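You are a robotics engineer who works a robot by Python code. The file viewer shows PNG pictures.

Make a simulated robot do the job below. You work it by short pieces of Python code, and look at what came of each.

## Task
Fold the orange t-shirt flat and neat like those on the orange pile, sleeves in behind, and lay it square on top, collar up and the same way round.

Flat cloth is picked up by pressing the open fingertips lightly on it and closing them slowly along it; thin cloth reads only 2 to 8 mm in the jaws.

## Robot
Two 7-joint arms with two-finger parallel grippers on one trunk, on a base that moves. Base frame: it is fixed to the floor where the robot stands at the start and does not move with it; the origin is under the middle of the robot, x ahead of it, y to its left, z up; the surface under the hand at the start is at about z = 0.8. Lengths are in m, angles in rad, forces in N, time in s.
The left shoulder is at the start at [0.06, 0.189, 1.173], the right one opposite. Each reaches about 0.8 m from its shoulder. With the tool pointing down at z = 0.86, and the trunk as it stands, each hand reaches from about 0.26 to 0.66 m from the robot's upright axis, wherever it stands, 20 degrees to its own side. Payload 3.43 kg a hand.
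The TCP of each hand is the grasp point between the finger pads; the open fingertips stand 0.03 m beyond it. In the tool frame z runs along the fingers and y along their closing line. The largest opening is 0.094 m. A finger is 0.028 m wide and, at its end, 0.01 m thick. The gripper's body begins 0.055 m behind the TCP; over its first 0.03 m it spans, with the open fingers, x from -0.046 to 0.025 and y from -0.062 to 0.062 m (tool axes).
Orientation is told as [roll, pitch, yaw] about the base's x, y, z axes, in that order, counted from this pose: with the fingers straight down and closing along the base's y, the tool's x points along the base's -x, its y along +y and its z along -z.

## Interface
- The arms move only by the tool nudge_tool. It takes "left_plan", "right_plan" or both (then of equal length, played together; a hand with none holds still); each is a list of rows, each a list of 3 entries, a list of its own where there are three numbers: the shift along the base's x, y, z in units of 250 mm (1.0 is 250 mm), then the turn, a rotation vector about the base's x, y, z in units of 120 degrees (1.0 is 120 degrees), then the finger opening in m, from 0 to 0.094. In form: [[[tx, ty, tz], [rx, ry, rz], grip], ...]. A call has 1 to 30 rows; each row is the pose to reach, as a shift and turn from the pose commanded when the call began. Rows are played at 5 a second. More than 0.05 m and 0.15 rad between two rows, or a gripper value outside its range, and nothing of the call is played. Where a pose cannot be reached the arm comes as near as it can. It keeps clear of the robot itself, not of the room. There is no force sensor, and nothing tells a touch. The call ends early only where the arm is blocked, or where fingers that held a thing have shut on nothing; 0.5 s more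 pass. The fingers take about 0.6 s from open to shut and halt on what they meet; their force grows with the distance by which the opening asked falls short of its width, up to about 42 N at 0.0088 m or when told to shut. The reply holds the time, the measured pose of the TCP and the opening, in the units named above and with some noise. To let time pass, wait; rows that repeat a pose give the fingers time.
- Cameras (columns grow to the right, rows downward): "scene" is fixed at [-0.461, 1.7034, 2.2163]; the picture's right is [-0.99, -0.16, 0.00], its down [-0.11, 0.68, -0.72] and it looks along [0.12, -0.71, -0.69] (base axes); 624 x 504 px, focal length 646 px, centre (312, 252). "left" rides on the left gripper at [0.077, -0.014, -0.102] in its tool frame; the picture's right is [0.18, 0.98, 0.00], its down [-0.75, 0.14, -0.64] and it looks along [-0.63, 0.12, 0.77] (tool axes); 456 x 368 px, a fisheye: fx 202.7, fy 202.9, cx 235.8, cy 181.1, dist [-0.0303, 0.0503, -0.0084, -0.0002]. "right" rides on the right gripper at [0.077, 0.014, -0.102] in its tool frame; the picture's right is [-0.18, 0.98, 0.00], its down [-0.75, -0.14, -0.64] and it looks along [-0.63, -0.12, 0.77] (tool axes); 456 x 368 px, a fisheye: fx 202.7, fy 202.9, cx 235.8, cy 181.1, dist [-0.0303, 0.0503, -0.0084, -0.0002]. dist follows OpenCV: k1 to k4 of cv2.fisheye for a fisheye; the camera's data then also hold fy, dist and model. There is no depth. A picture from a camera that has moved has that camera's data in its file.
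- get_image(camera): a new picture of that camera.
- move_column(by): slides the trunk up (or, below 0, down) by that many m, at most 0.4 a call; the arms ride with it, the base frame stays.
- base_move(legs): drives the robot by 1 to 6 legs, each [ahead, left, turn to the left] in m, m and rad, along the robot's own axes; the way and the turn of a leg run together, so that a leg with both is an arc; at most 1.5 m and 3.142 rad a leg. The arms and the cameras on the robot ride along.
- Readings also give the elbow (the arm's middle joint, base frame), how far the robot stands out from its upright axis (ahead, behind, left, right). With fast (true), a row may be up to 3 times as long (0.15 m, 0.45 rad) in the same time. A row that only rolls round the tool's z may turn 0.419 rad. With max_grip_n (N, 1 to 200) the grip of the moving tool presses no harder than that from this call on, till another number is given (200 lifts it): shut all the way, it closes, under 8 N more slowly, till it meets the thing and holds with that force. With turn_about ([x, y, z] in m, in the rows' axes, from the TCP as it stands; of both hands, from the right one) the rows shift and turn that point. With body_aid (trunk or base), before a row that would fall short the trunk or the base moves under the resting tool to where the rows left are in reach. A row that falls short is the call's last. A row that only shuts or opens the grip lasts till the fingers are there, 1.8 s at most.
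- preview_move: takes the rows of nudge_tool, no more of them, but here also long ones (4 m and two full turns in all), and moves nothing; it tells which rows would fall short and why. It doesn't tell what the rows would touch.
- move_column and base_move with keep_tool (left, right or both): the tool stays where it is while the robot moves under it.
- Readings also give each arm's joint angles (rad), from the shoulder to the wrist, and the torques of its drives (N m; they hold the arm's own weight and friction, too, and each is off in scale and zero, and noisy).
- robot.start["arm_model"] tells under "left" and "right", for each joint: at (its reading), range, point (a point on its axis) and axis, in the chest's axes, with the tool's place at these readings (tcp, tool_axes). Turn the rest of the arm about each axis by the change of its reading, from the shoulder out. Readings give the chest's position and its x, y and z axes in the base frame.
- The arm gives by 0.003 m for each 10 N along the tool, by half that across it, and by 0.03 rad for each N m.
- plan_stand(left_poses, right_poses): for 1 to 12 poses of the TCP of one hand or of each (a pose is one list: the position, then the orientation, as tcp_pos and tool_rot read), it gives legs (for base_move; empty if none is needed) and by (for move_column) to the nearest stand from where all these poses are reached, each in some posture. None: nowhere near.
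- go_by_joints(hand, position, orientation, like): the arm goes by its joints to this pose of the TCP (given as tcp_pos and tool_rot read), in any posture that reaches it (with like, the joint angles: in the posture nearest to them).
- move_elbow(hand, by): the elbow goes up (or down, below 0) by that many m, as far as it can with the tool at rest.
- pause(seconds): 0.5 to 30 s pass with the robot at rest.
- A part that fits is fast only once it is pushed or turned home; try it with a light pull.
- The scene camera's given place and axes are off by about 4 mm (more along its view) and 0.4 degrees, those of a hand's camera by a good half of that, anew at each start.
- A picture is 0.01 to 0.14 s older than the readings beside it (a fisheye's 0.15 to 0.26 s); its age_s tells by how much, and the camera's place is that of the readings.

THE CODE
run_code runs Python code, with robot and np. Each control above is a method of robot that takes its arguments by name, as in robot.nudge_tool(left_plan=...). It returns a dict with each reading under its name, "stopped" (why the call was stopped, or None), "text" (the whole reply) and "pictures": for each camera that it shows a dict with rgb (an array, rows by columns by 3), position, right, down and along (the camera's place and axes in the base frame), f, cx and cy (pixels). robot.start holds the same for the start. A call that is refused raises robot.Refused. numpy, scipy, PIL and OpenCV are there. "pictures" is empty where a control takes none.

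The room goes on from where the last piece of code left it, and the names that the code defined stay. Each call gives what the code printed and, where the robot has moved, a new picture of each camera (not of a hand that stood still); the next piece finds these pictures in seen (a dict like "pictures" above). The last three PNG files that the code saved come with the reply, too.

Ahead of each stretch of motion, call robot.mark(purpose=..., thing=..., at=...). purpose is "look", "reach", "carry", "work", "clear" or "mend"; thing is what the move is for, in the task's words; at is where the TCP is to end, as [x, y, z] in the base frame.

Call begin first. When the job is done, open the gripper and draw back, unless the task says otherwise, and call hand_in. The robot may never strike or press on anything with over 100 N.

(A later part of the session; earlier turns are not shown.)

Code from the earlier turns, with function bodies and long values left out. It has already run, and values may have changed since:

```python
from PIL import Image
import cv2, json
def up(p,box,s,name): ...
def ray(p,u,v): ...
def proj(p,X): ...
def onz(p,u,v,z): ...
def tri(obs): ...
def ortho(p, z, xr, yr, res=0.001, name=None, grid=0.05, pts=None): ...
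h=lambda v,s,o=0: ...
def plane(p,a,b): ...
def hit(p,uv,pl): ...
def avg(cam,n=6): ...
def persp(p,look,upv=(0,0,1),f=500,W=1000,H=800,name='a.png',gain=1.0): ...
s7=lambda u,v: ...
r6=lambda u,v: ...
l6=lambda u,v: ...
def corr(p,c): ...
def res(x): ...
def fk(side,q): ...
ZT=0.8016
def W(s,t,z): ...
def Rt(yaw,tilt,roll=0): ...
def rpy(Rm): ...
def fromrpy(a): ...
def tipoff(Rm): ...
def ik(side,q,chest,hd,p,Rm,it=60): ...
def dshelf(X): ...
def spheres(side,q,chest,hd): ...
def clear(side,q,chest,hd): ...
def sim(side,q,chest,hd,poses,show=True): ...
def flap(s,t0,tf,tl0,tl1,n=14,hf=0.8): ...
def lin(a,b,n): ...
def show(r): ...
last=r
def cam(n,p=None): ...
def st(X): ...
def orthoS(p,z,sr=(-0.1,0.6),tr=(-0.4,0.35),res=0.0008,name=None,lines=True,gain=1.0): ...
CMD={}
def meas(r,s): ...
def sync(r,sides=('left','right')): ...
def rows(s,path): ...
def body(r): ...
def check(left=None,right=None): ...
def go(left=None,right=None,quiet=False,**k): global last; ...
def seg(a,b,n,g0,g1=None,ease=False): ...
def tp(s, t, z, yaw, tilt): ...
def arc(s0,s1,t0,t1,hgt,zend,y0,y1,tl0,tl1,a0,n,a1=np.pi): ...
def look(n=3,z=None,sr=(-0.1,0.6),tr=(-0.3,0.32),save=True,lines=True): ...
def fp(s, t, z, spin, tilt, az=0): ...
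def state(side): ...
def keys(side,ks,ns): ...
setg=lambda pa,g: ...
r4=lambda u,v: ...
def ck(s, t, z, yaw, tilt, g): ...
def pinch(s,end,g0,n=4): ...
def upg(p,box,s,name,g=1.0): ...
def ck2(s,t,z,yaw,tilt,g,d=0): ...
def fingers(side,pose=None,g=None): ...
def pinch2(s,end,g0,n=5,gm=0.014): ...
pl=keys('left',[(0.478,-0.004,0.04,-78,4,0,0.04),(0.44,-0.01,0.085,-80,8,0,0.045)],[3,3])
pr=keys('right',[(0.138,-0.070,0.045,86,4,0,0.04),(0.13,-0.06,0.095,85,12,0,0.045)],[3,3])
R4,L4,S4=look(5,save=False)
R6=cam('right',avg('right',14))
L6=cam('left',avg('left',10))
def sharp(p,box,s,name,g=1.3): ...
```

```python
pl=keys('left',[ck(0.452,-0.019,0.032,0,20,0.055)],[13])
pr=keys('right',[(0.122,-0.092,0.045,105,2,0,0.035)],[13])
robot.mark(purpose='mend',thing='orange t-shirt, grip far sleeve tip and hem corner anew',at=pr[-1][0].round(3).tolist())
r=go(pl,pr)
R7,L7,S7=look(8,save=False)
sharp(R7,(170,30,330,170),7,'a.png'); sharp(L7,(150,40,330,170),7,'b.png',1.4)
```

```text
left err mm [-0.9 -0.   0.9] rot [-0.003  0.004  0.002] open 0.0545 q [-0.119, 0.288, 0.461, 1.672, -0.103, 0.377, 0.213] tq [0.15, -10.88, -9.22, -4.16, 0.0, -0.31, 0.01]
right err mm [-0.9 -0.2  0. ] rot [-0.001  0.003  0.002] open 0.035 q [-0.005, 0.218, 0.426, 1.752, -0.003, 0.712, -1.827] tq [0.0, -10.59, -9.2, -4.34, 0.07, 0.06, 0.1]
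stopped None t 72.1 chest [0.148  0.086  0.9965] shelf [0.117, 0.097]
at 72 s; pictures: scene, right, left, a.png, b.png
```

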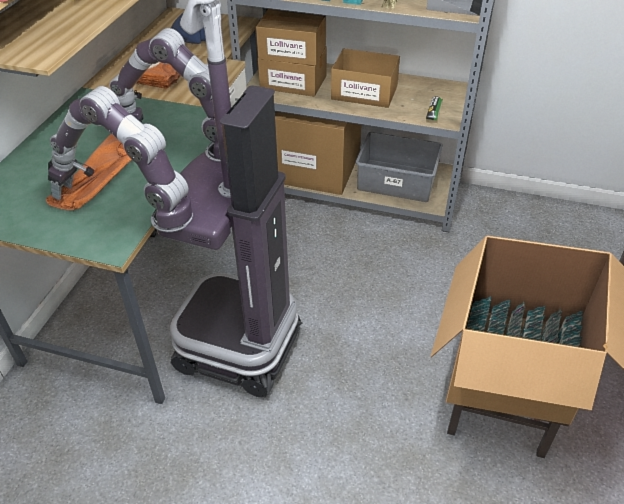

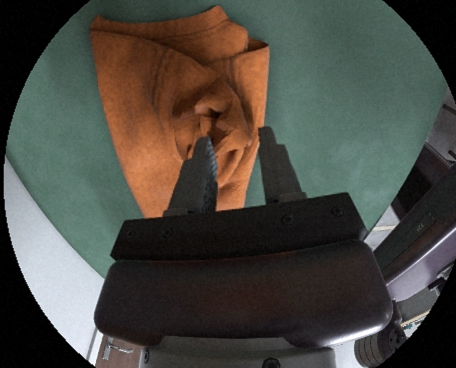

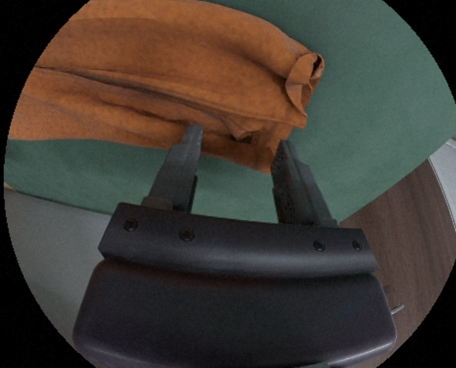

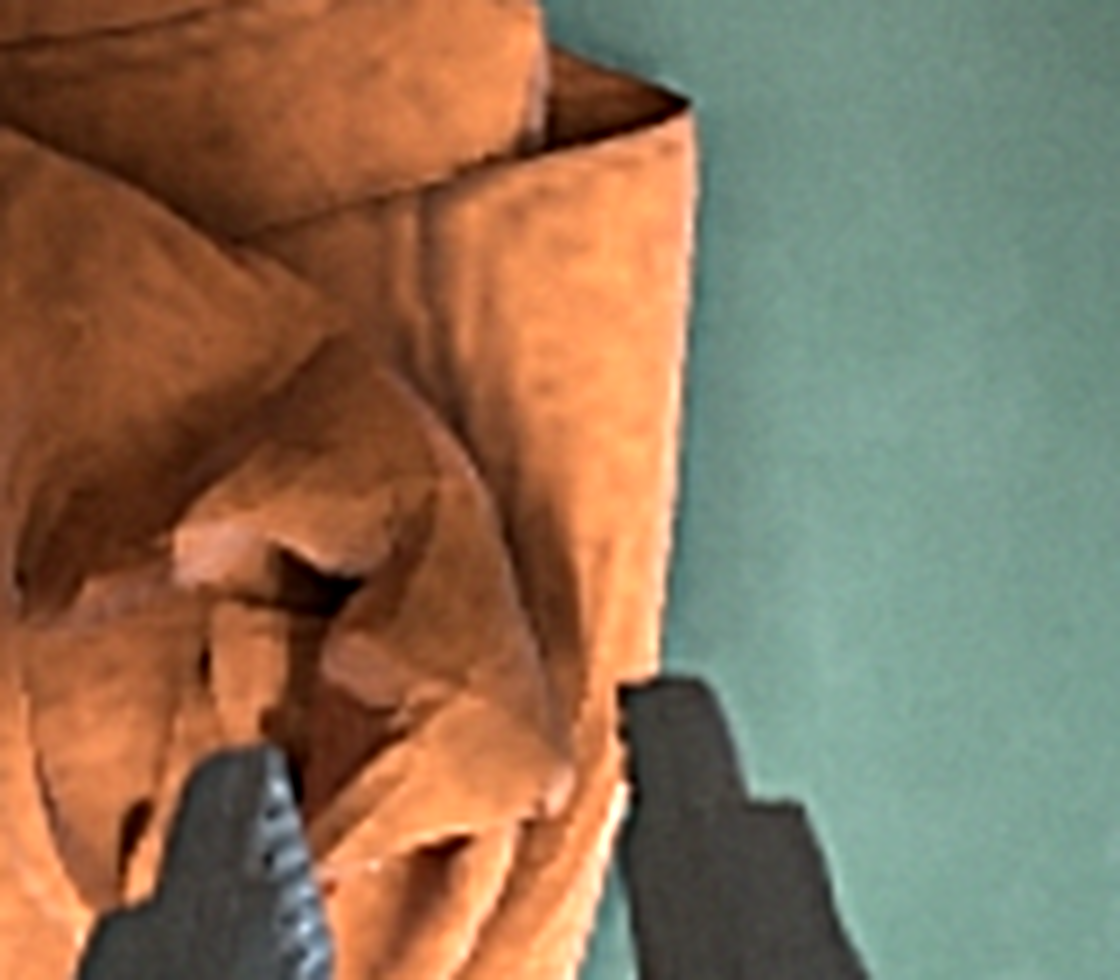

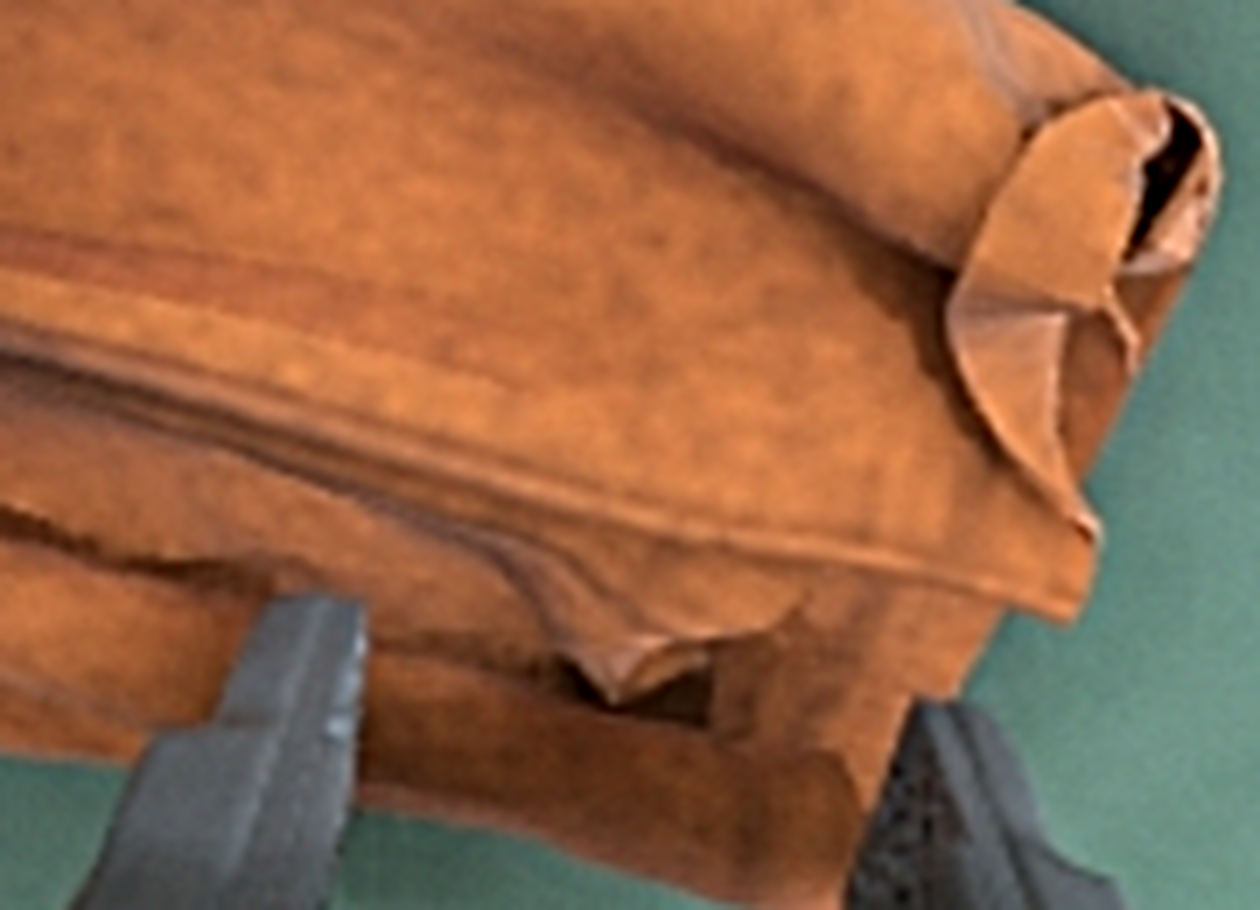

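```python
def T(obs):
    X,e=tri(obs); return (st(X).round(4).tolist(),round(X[2]-ZT,4),e)
a6=lambda u,v:(R6,h(u,9,190),h(v,9,25)); a7=lambda u,v:(R7,h(u,7,170),h(v,7,30))
print('tip',T([a6(900,755),a7(552,812)]))
print('kink',T([a6(550,290),a7(335,335)]))
print('cuff in',T([a6(712,660),a7(402,716)]))
print('hole',T([a6(552,522),a7(270,546)]))
print('near sh corner',T([a6(585,130),a7(420,190)]))
b6=lambda u,v:(L6,h(u,8,150),h(v,8,30)); b7=lambda u,v:(L7,h(u,7,150),h(v,7,40))
print('corner',T([b6(638,395),b7(806,603)]))
print('peak',T([b6(752,520),b7(618,700)]))
print('nearflap corner',T([b6(662,205),b7(1075,622)]))
print('roll corner',T([b6(870,408),b7(835,752)]))
orthoS(L7,ZT+0.010,(0.36,0.53),(-0.11,0.07),0.0002,name='b.png',gain=1.5,lines=False); orthoS(R7,ZT+0.016,(0.04,0.21),(-0.14,0.0),0.0002,name='a.png',gain=1.5,lines=False);
```

```text
tip ([0.1367, -0.104], np.float64(0.0191), [[0.3, -0.3], [-0.5, 0.3]])
kink ([0.0767, -0.0733], np.float64(0.0075), [[-0.8, 0.8], [1.2, -0.7]])
cuff in ([0.1185, -0.0847], np.float64(0.0296), [[-0.3, 0.3], [0.5, -0.2]])
hole ([0.104, -0.0668], np.float64(0.0116), [[-1.0, 0.7], [1.3, -0.5]])
near sh corner ([0.059, -0.0813], np.float64(-0.0032), [[-0.3, 0.5], [0.5, -0.5]])
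corner ([0.4741, -0.0191], np.float64(0.0176), [[0.5, 1.9], [2.3, -1.0]])
peak ([0.4598, 0.0018], np.float64(0.0157), [[0.6, 4.8], [5.6, -2.2]])
nearflap corner ([0.4998, -0.0272], np.float64(0.0224), [[-0.4, -0.9], [-1.1, 0.5]])
roll corner ([0.4837, 0.007], np.float64(0.0169), [[-0.0, -0.1], [-0.1, 0.1]])
at 72 s; pictures: b.png, a.png
```

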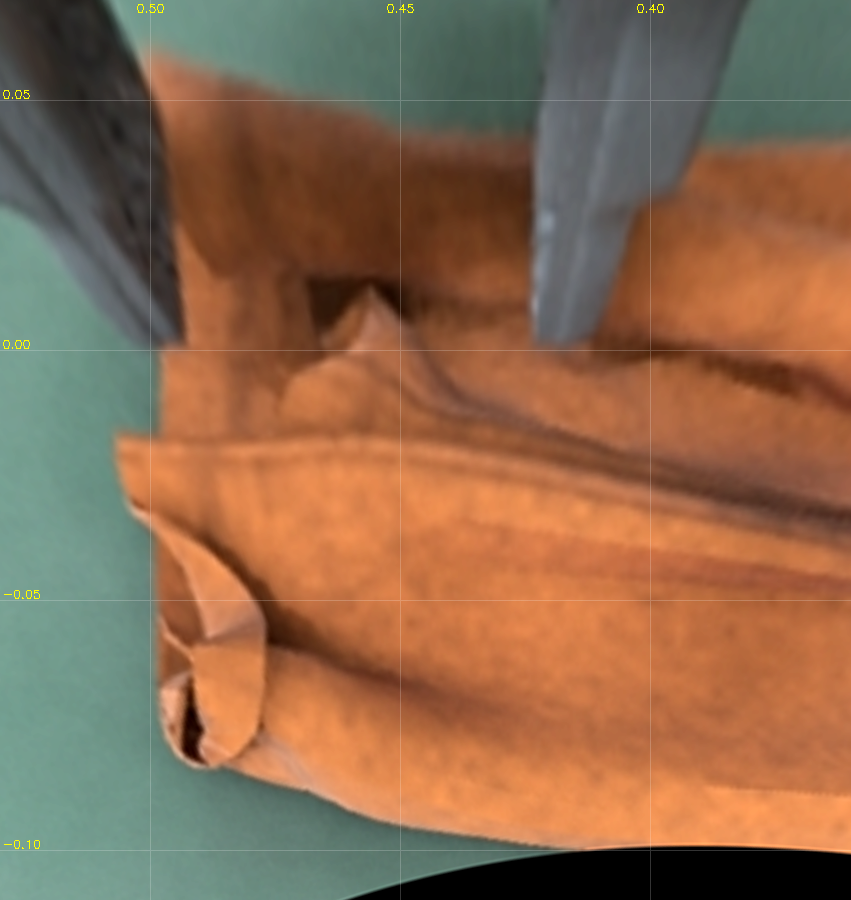

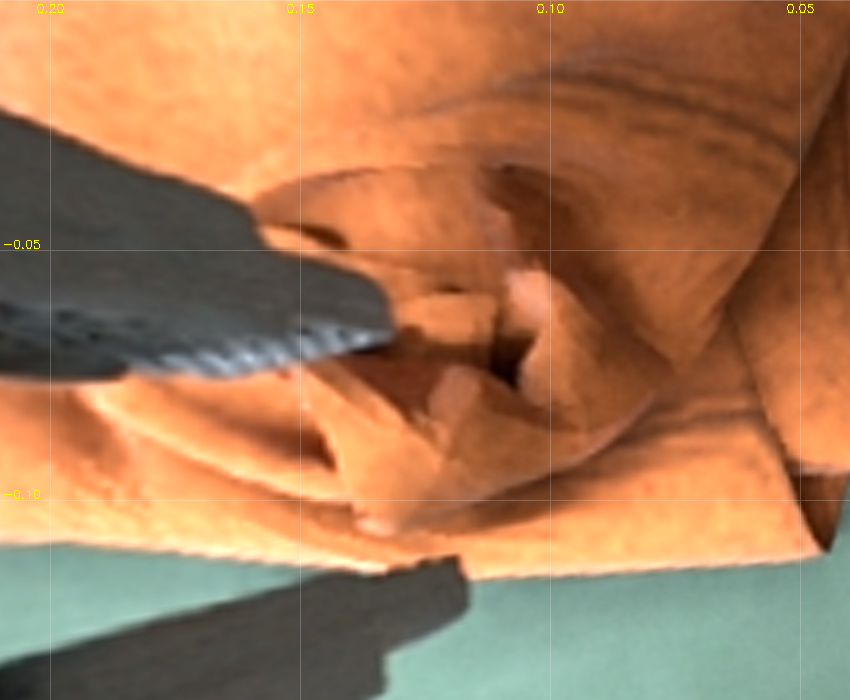

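```python
pl=keys('left',[ck(0.457,-0.012,0.0105,-5,29,0.052)],[4]); pr=keys('right',[(0.123,-0.0925,0.0115,105,0,0,0.035)],[4])
r=go(setg(pl,0.052),setg(pr,0.035))
R8,L8,S8=look(4,save=False)
sharp(R8,(170,60,330,190),7,'a.png'); sharp(L8,(150,60,330,190),7,'b.png',1.4)
```

```text
left err mm [-1.5  0.2  1.6] rot [ 0.003 -0.001 -0.002] open 0.0515 q [-0.091, 0.262, 0.536, 1.777, -0.058, 0.061, 0.059] tq [-0.06, -11.04, -8.54, -3.97, -0.06, -0.47, 0.06]
right err mm [-2.  -0.6  0.4] rot [-0.002 -0.003  0.   ] open 0.035 q [-0.005, 0.288, 0.461, 1.731, -0.002, 0.656, -1.827] tq [0.05, -11.11, -8.84, -3.79, 0.13, -0.03, 0.05]
stopped None t 73.4 chest [0.148  0.0861 0.9965] shelf [0.146, 0.107]
at 73 s; pictures: scene, right, left, a.png, b.png
```

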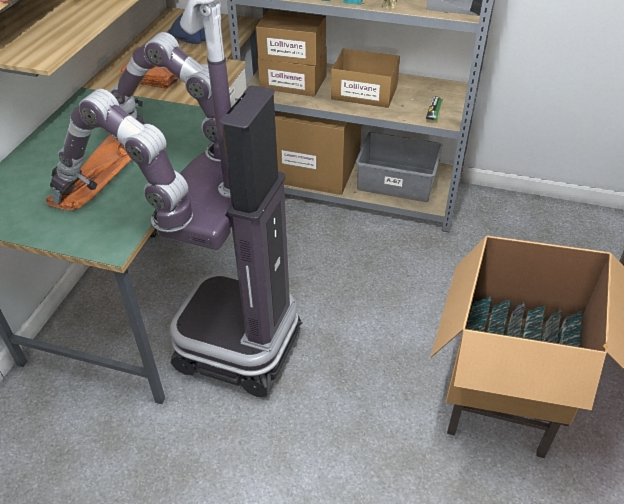

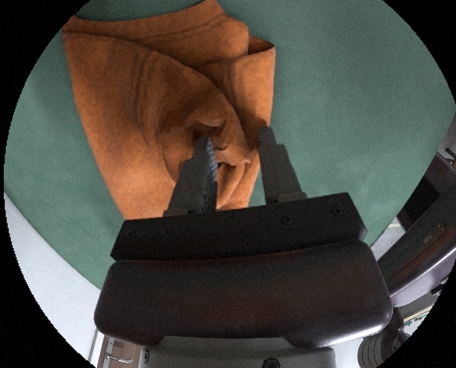

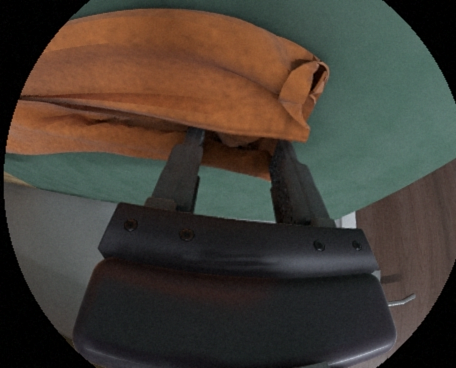

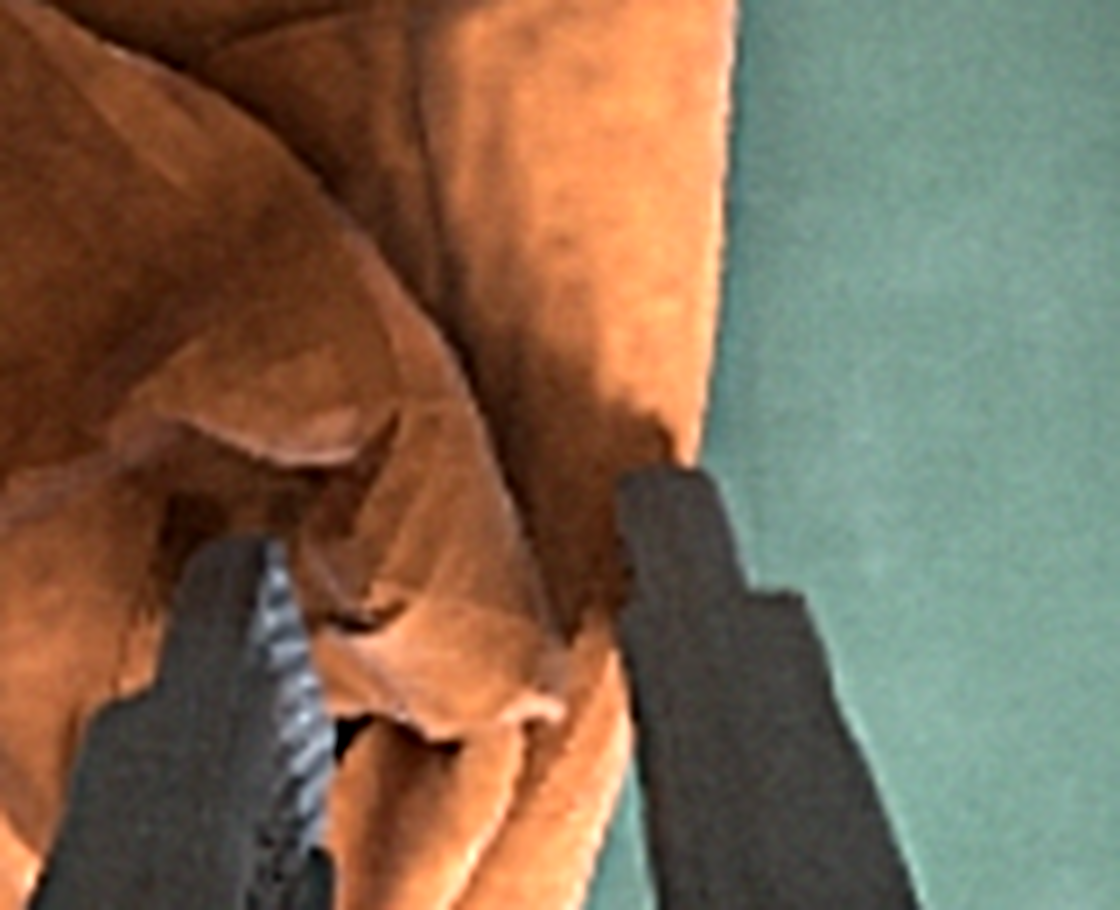

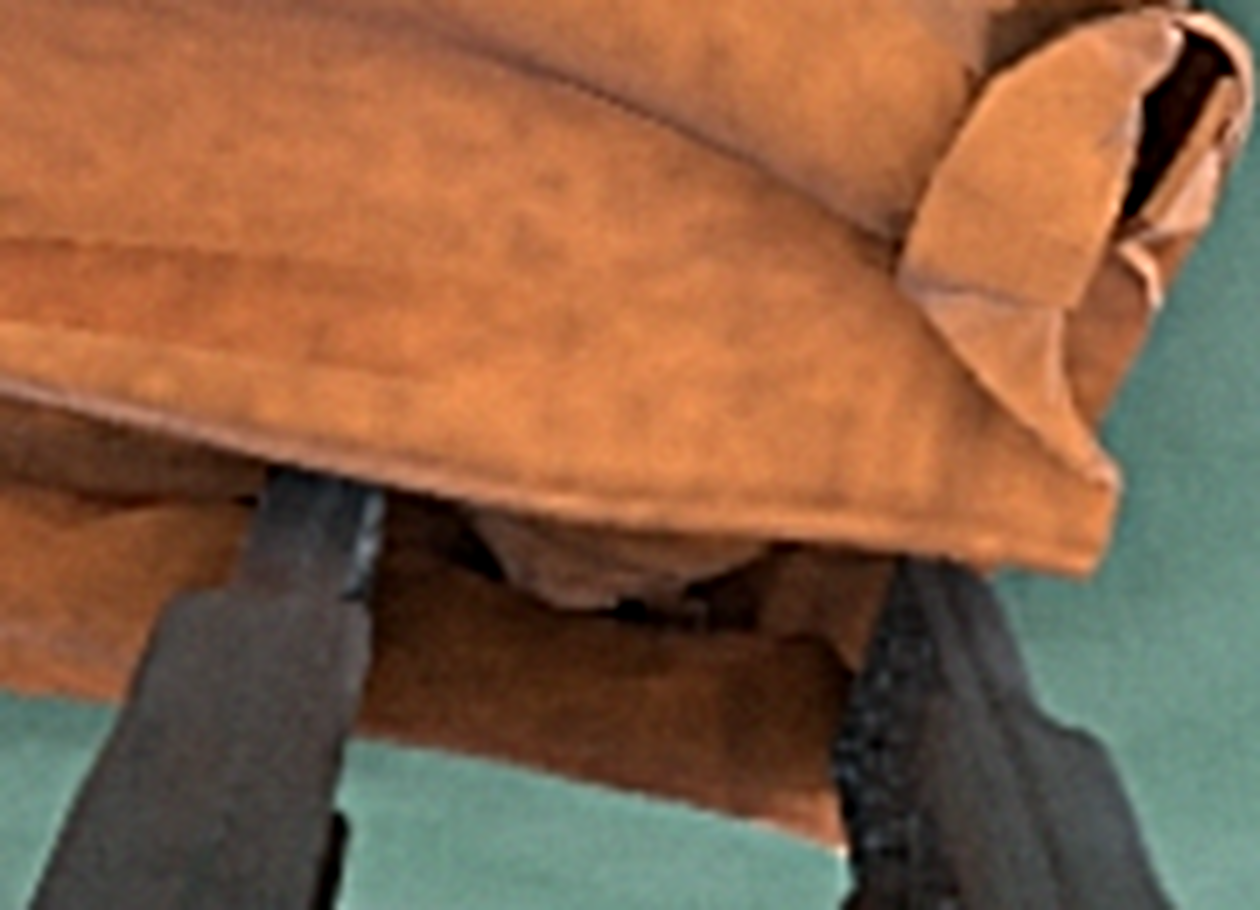

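```python
e1=tp(0.457,-0.012,ZT+0.0068,-5,29); CM=CMD['left']
pl=[(*e1,0.052)]+[(e1[0]+(tp(0.449,-0.0125,ZT+0.0068,-5,29)[0]-e1[0])*k,e1[1],g) for k,g in ((0.2,0.042),(0.4,0.032),(0.6,0.023),(0.8,0.014),(1,0.0))]
e2=fp(0.1215,-0.098,0.0115,105,0); p0=CMD['right'][0]
pr=[(p0+(e2[0]-p0)*k,e2[1],g) for k,g in ((0,0.035),(0.15,0.030),(0.35,0.025),(0.5,0.020),(0.7,0.014),(1,0.0))]
r=go(pl,pr)
pl=keys('left',[(0.452,0.008,0.040,-5,24,-5,0)],[3]); pr=keys('right',[(0.120,-0.078,0.055,102,8,0,0)],[3])
r=go(pl,pr)
R8,L8,S8=look(4,save=False)
upg(R8,(50,0,330,210),4,'a.png',1.4); upg(L8,(0,0,350,210),4,'b.png',1.4); upg(S8,(20,120,150,220),9,'c.png')
```

```text
left err mm [-0.4  0.4  1.8] rot [ 0.001  0.003 -0.003] open 0.004 q [-0.112, 0.239, 0.597, 1.728, -0.159, 0.073, 0.178] tq [-0.12, -10.73, -8.44, -3.87, -0.06, -0.4, 0.07]
right err mm [-1.4 -0.4  0.7] rot [ 0.    -0.003  0.   ] open 0.0045 q [0.0, 0.272, 0.468, 1.751, 0.002, 0.648, -1.836] tq [-0.55, -11.15, -8.17, -2.72, 0.08, 0.25, 0.08]
stopped None t 75.0 chest [0.148  0.0861 0.9965] shelf [0.144, 0.111]
left err mm [-1.3  0.2  1.1] rot [-0.003  0.001 -0.004] open 0.004 q [-0.096, 0.319, 0.415, 1.721, 0.002, 0.265, 0.005] tq [0.07, -10.85, -9.09, -4.31, -0.09, -0.42, 0.1]
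right err mm [-1.5 -0.1  0.2] rot [ 0.003  0.004 -0.001] open 0.0043 q [0.002, 0.136, 0.511, 1.737, 0.002, 0.62, -1.784] tq [0.37, -10.89, -9.6, -4.01, 0.13, -0.06, 0.08]
stopped None t 76.2 chest [0.1478 0.086  1.    ] shelf [0.122, 0.101]
at 77 s; pictures: scene, right, left, a.png, b.png, c.png
```

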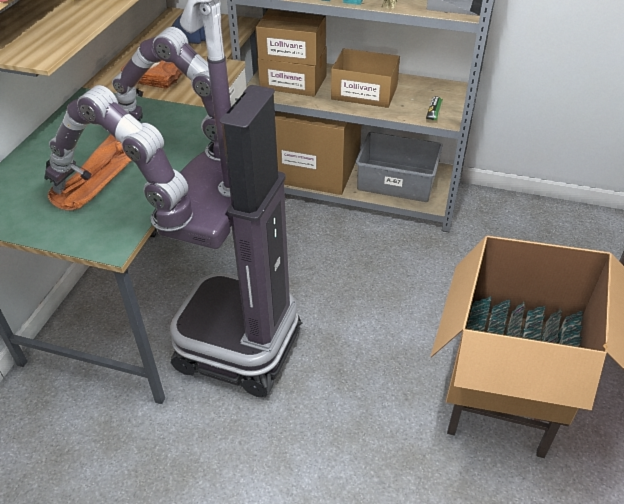

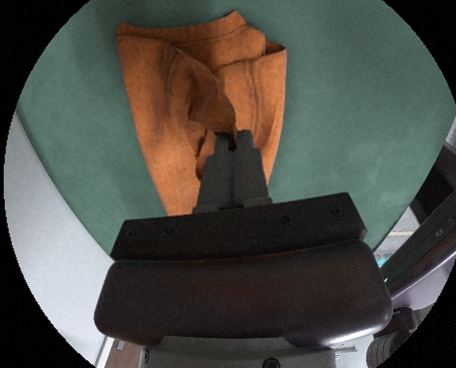

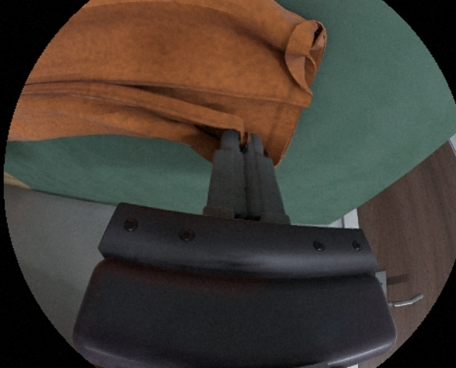

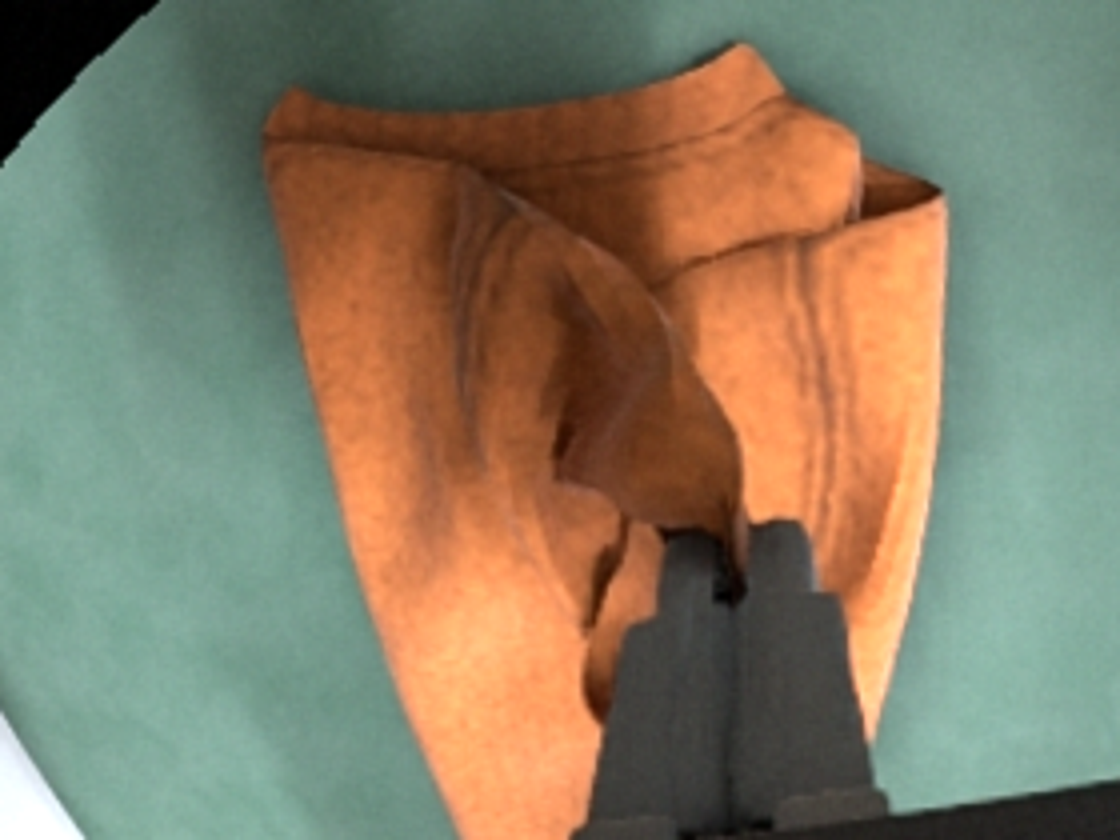

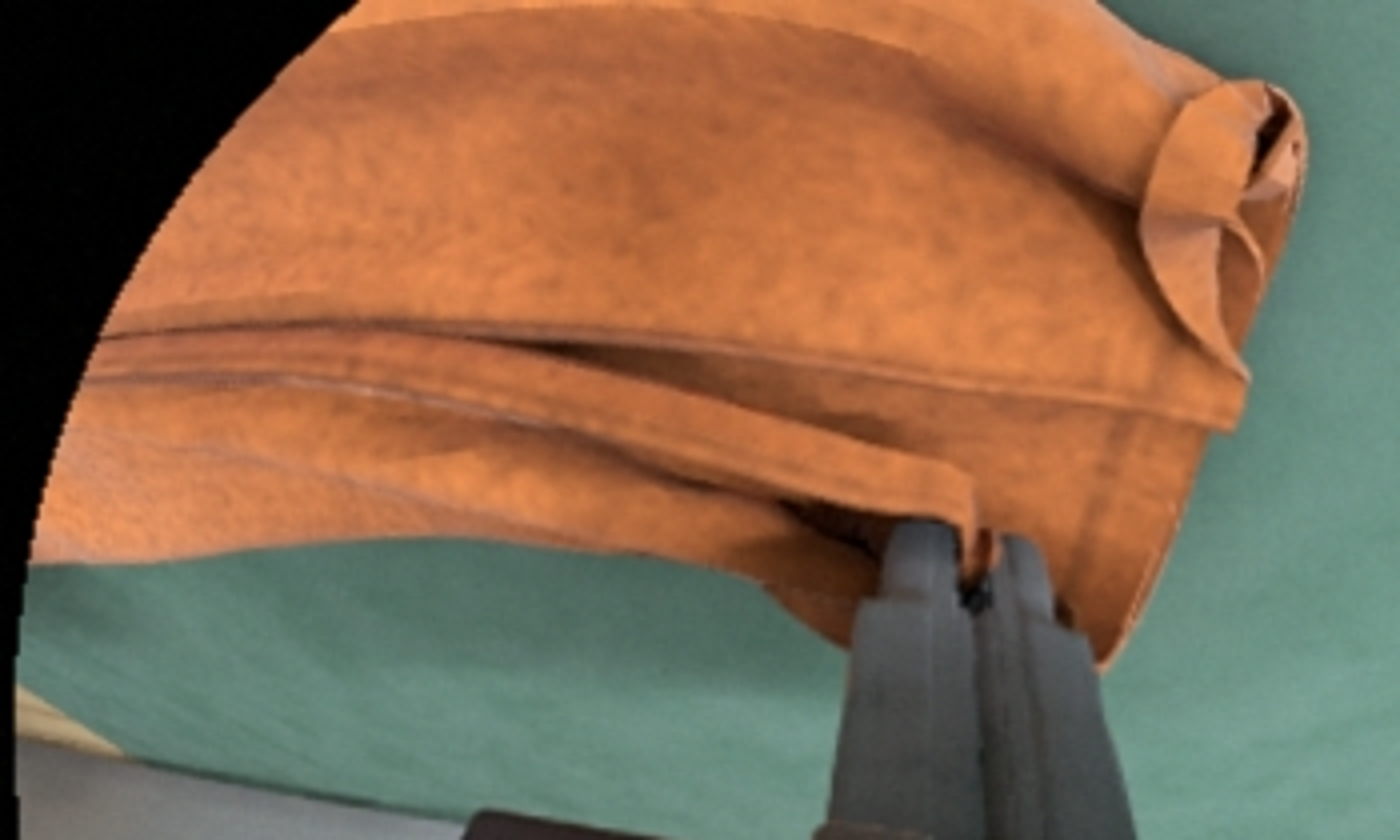

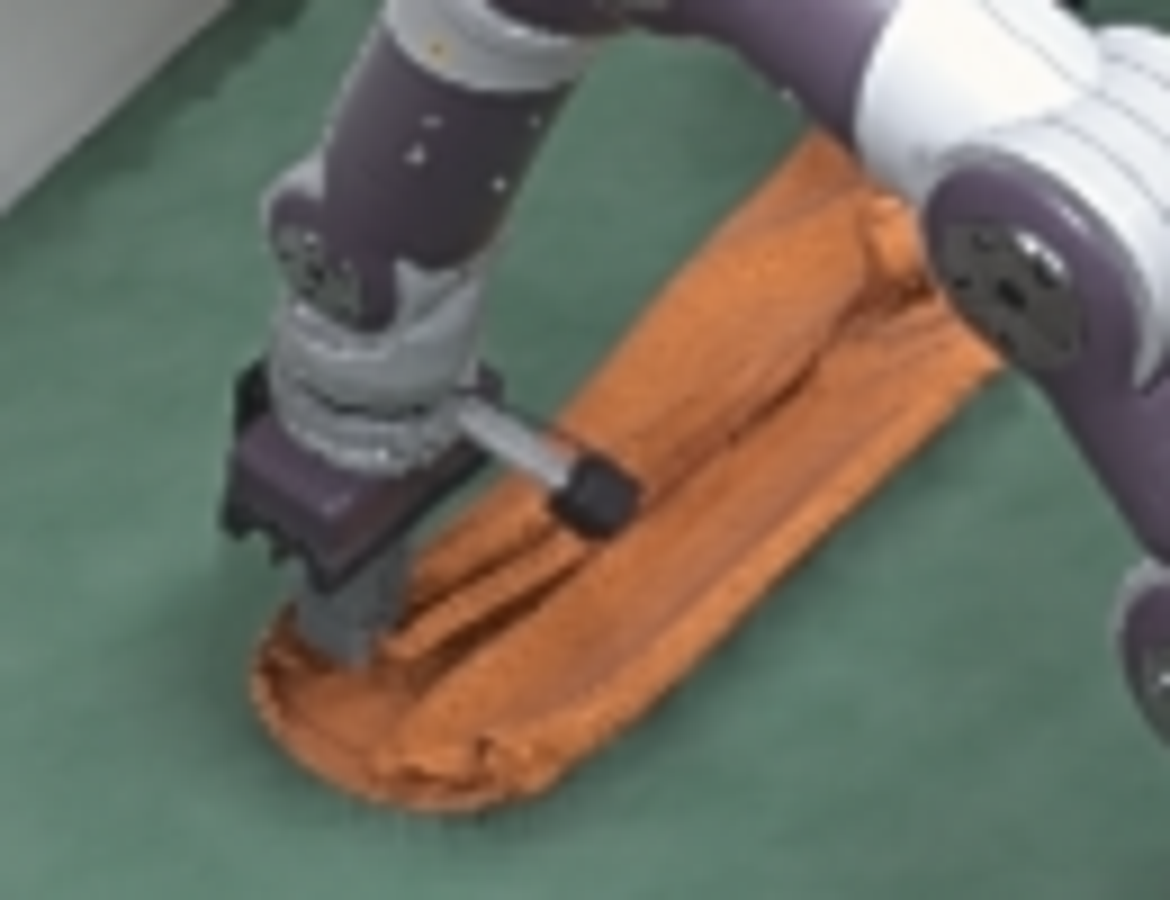

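```python
pl=keys('left',[(0.455,0.030,0.070,-5,20,-5,0),(0.457,0.070,0.080,-5,20,-5,0)],[4,4])
pr=keys('right',[(0.119,-0.015,0.125,97,27,0,0),(0.118,0.075,0.165,90,44,0,0)],[4,4])
check(pl,pr)
print([(round(o[2],3),round(o[0][5],2)) for o in sim('right',last['right_joint angles'],*body(last),[(p,Q) for p,Q,g in pr],False)])
```

```text
left max err 0.0002 min shelf 0.083 at 7/8 qend [-0.07  0.53  0.25  1.39  0.01  0.62 -0.02]
   max step 0.012 m 0.026 rad, rows 8
right max err 0.0000 min shelf 0.055 at 7/8 qend [ 0.01  0.13  0.49  1.58  0.03  0.17 -1.6 ]
   max step 0.024 m 0.088 rad, rows 8
every row is in reach
[(np.float64(0.095), np.float64(0.57)), (np.float64(0.086), np.float64(0.53)), (np.float64(0.08), np.float64(0.48)), (np.float64(0.074), np.float64(0.42)), (np.float64(0.069), np.float64(0.36)), (np.float64(0.064), np.float64(0.3)), (np.float64(0.059), np.float64(0.24)), (np.float64(0.055), np.float64(0.17))]
at 77 s; pictures: scene
```

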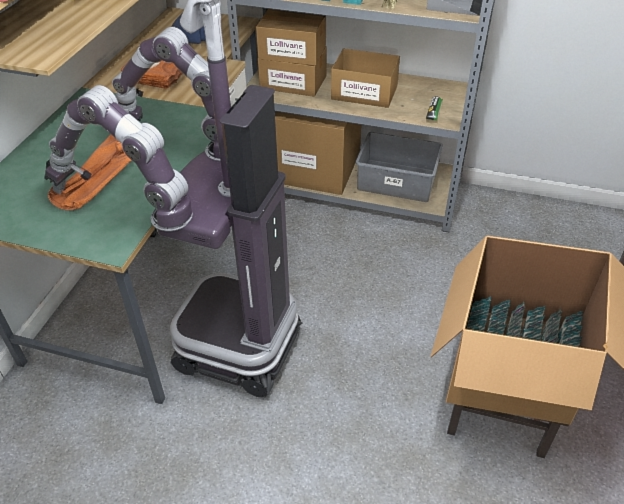

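```python
robot.mark(purpose='mend',thing='orange t-shirt, unroll the far side',at=pr[-1][0].round(3).tolist())
r=go(pl,pr)
R8,L8,S8=look(4,save=False)
upg(R8,(30,0,400,230),3,'a.png',1.4); upg(L8,(0,0,380,260),3,'b.png',1.4); upg(S8,(10,110,160,220),8,'c.png')
```

```text
left err mm [-1.  -0.6  0.9] rot [-0.003 -0.002  0.003] open 0.004 q [-0.075, 0.517, 0.25, 1.407, 0.009, 0.614, -0.014] tq [0.49, -13.36, -9.76, -4.92, -0.09, -0.46, 0.02]
right err mm [-1.8  0.   0.7] rot [ 0.005 -0.001  0.002] open 0.004 q [0.009, 0.117, 0.49, 1.592, 0.072, 0.173, -1.646] tq [0.09, -11.03, -10.65, -6.03, 0.05, -0.9, 0.13]
stopped None t 79.6 chest [0.1479 0.0859 1.0001] shelf [0.083, 0.054]
at 80 s; pictures: scene, right, left, a.png, b.png, c.png
```

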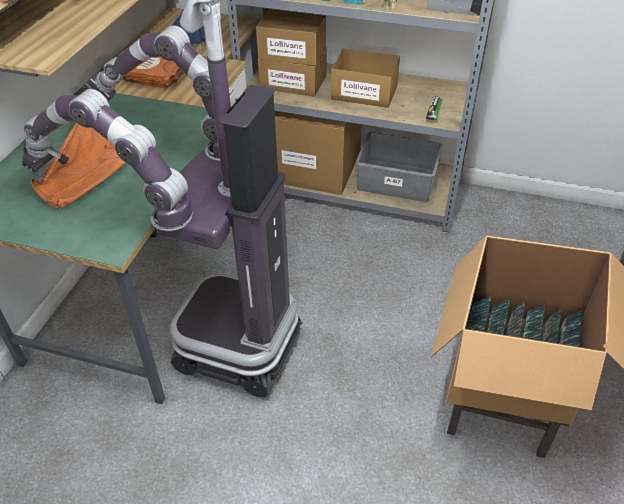

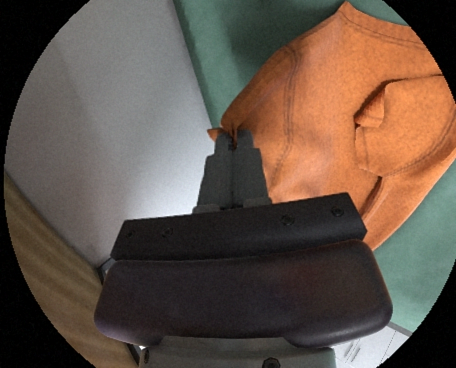

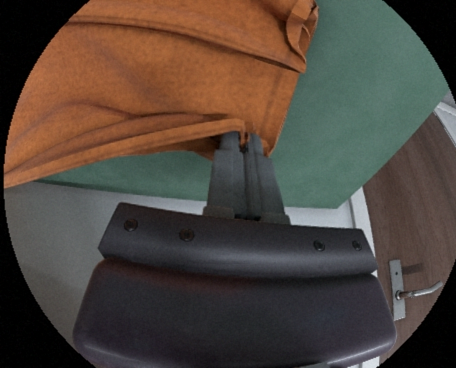

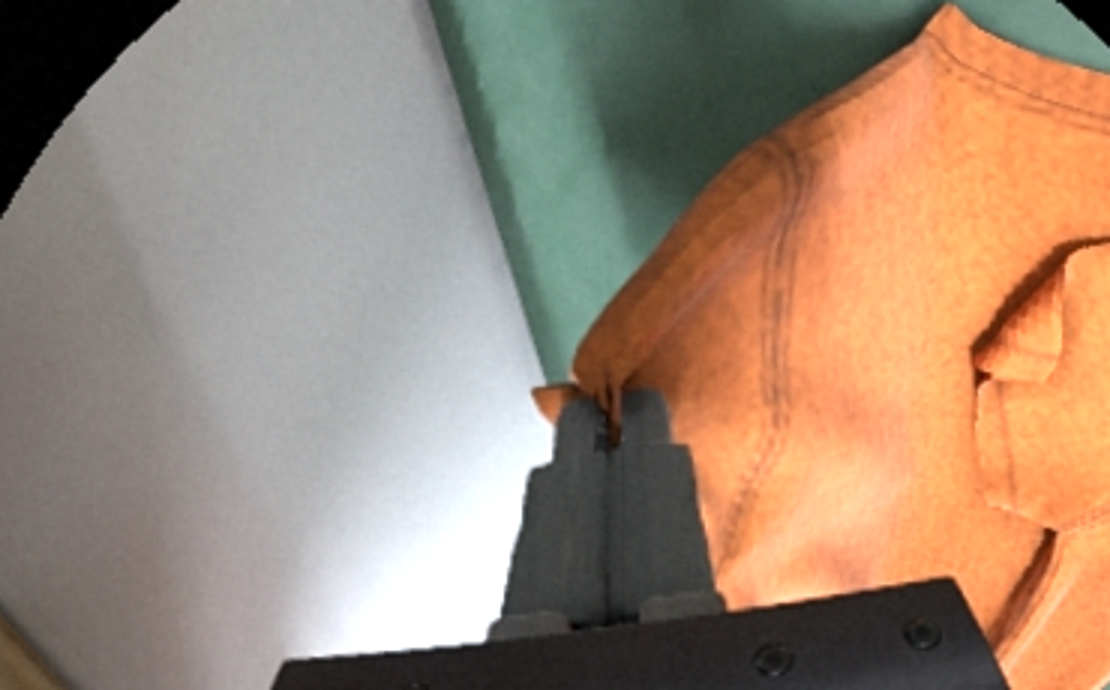

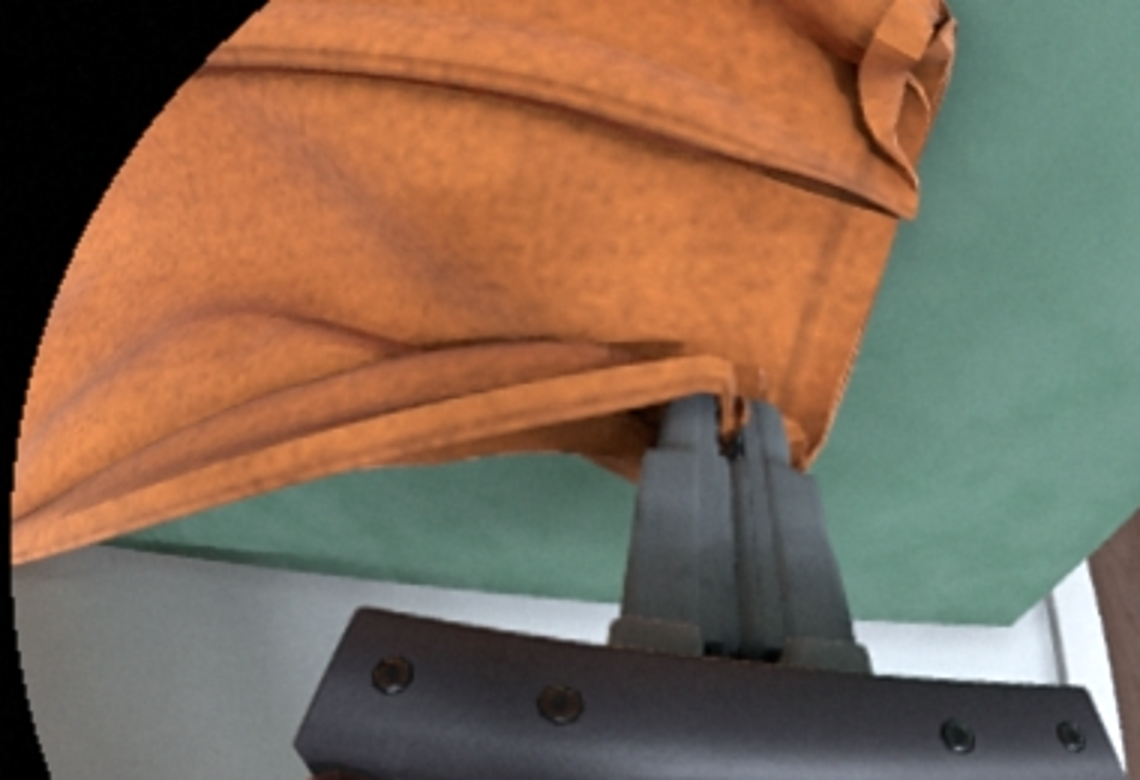

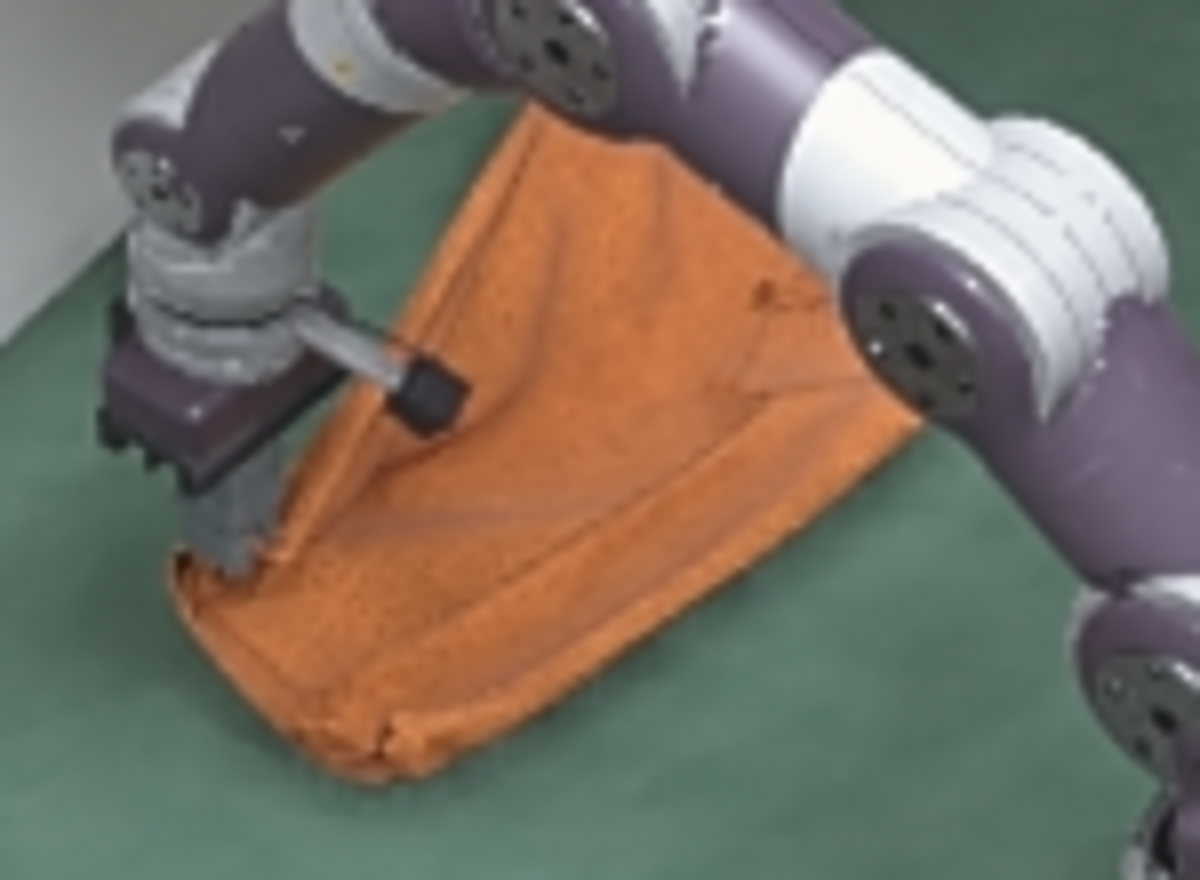

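```python
orthoS(S8,ZT+0.006,(-0.05,0.6),(-0.2,0.3),0.0007,name='c.png'); orthoS(R8,ZT+0.004,(-0.05,0.4),(-0.2,0.25),0.0006,name='a.png',gain=1.2); sharp(L8,(170,90,310,190),8,'b.png',1.5)
```

```text
at 80 s; pictures: c.png, a.png, b.png
```

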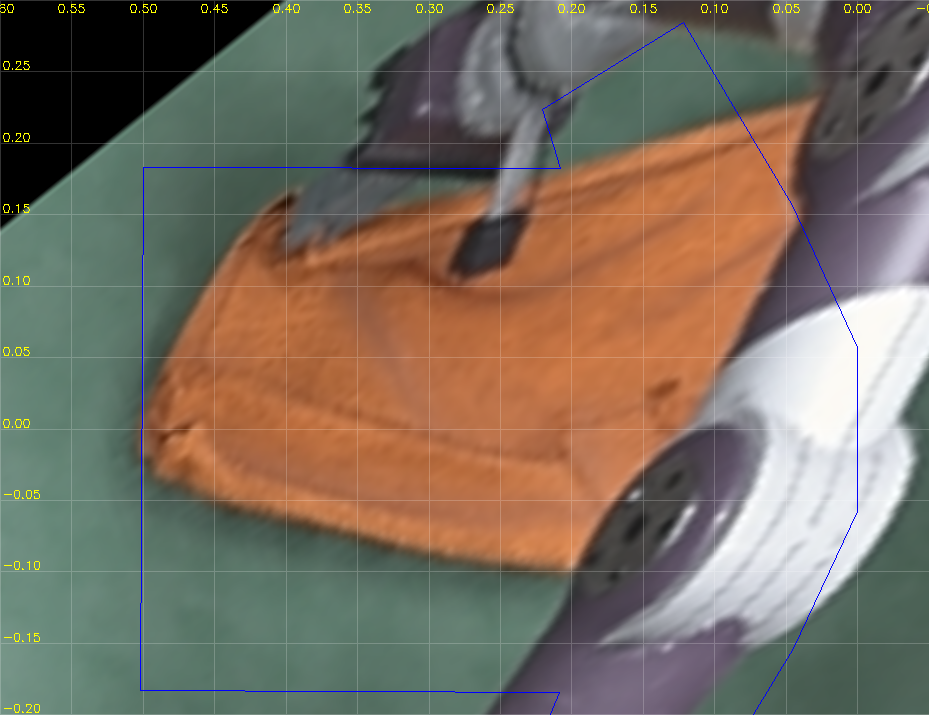

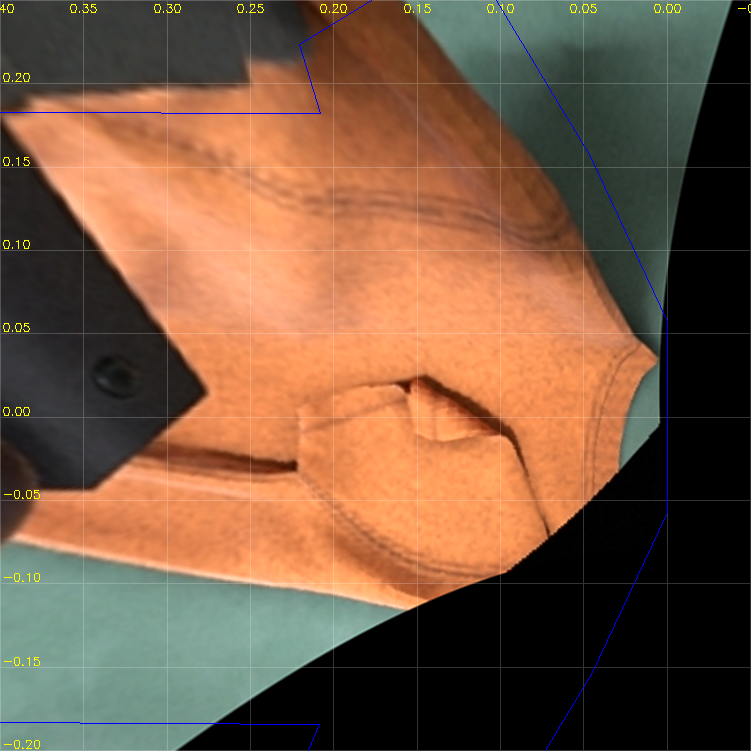

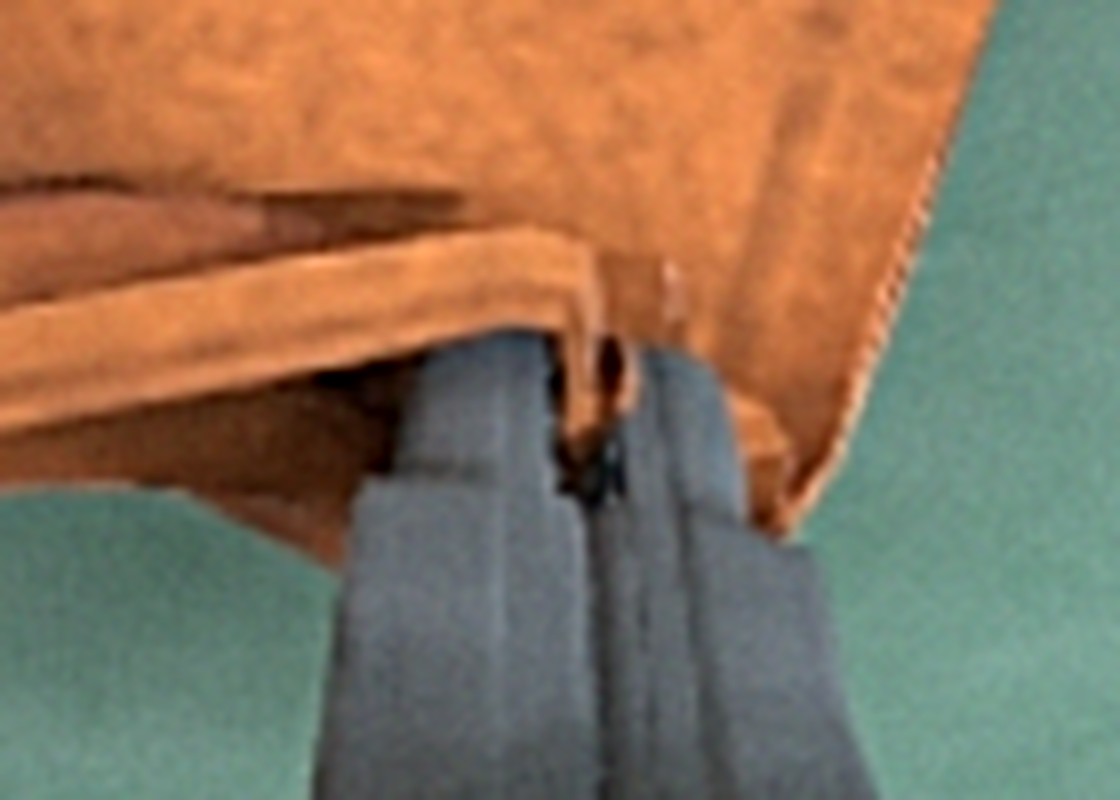

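```python
pl=keys('left',[(0.460,0.088,0.045,-5,20,-5,0),(0.462,0.098,0.022,-5,20,-5,0)],[3,3])
pr=keys('right',[(0.119,0.115,0.135,90,44,0,0),(0.120,0.150,0.105,90,44,0,0)],[3,3])
r=go(pl,pr,quiet=True)
pl=[(*CMD['left'],0.05)]+keys('left',[(0.462,0.098,0.05,-10,20,-5,0.05),(0.455,0.085,0.085,-30,18,-5,0.05)],[3,3])
r=go(setg(pl,0.05))
R8,L8,S8=look(4,save=False)
upg(L8,(0,0,380,260),3,'b.png',1.4); upg(S8,(10,110,160,220),8,'c.png'); orthoS(L8,ZT+0.01,(0.2,0.56),(-0.1,0.25),0.0004,name='a.png',gain=1.5);
```

```text
Traceback (most recent call last):
  File "code56", line 6, in <module>
    r=go(setg(pl,0.05))
  File "code14", line 22, in go
    r=robot.nudge_tool(**kw,**k); last=r
Refused: row 7 steps farther than a row can; nothing moved
at 82 s; pictures: scene, right, left
```

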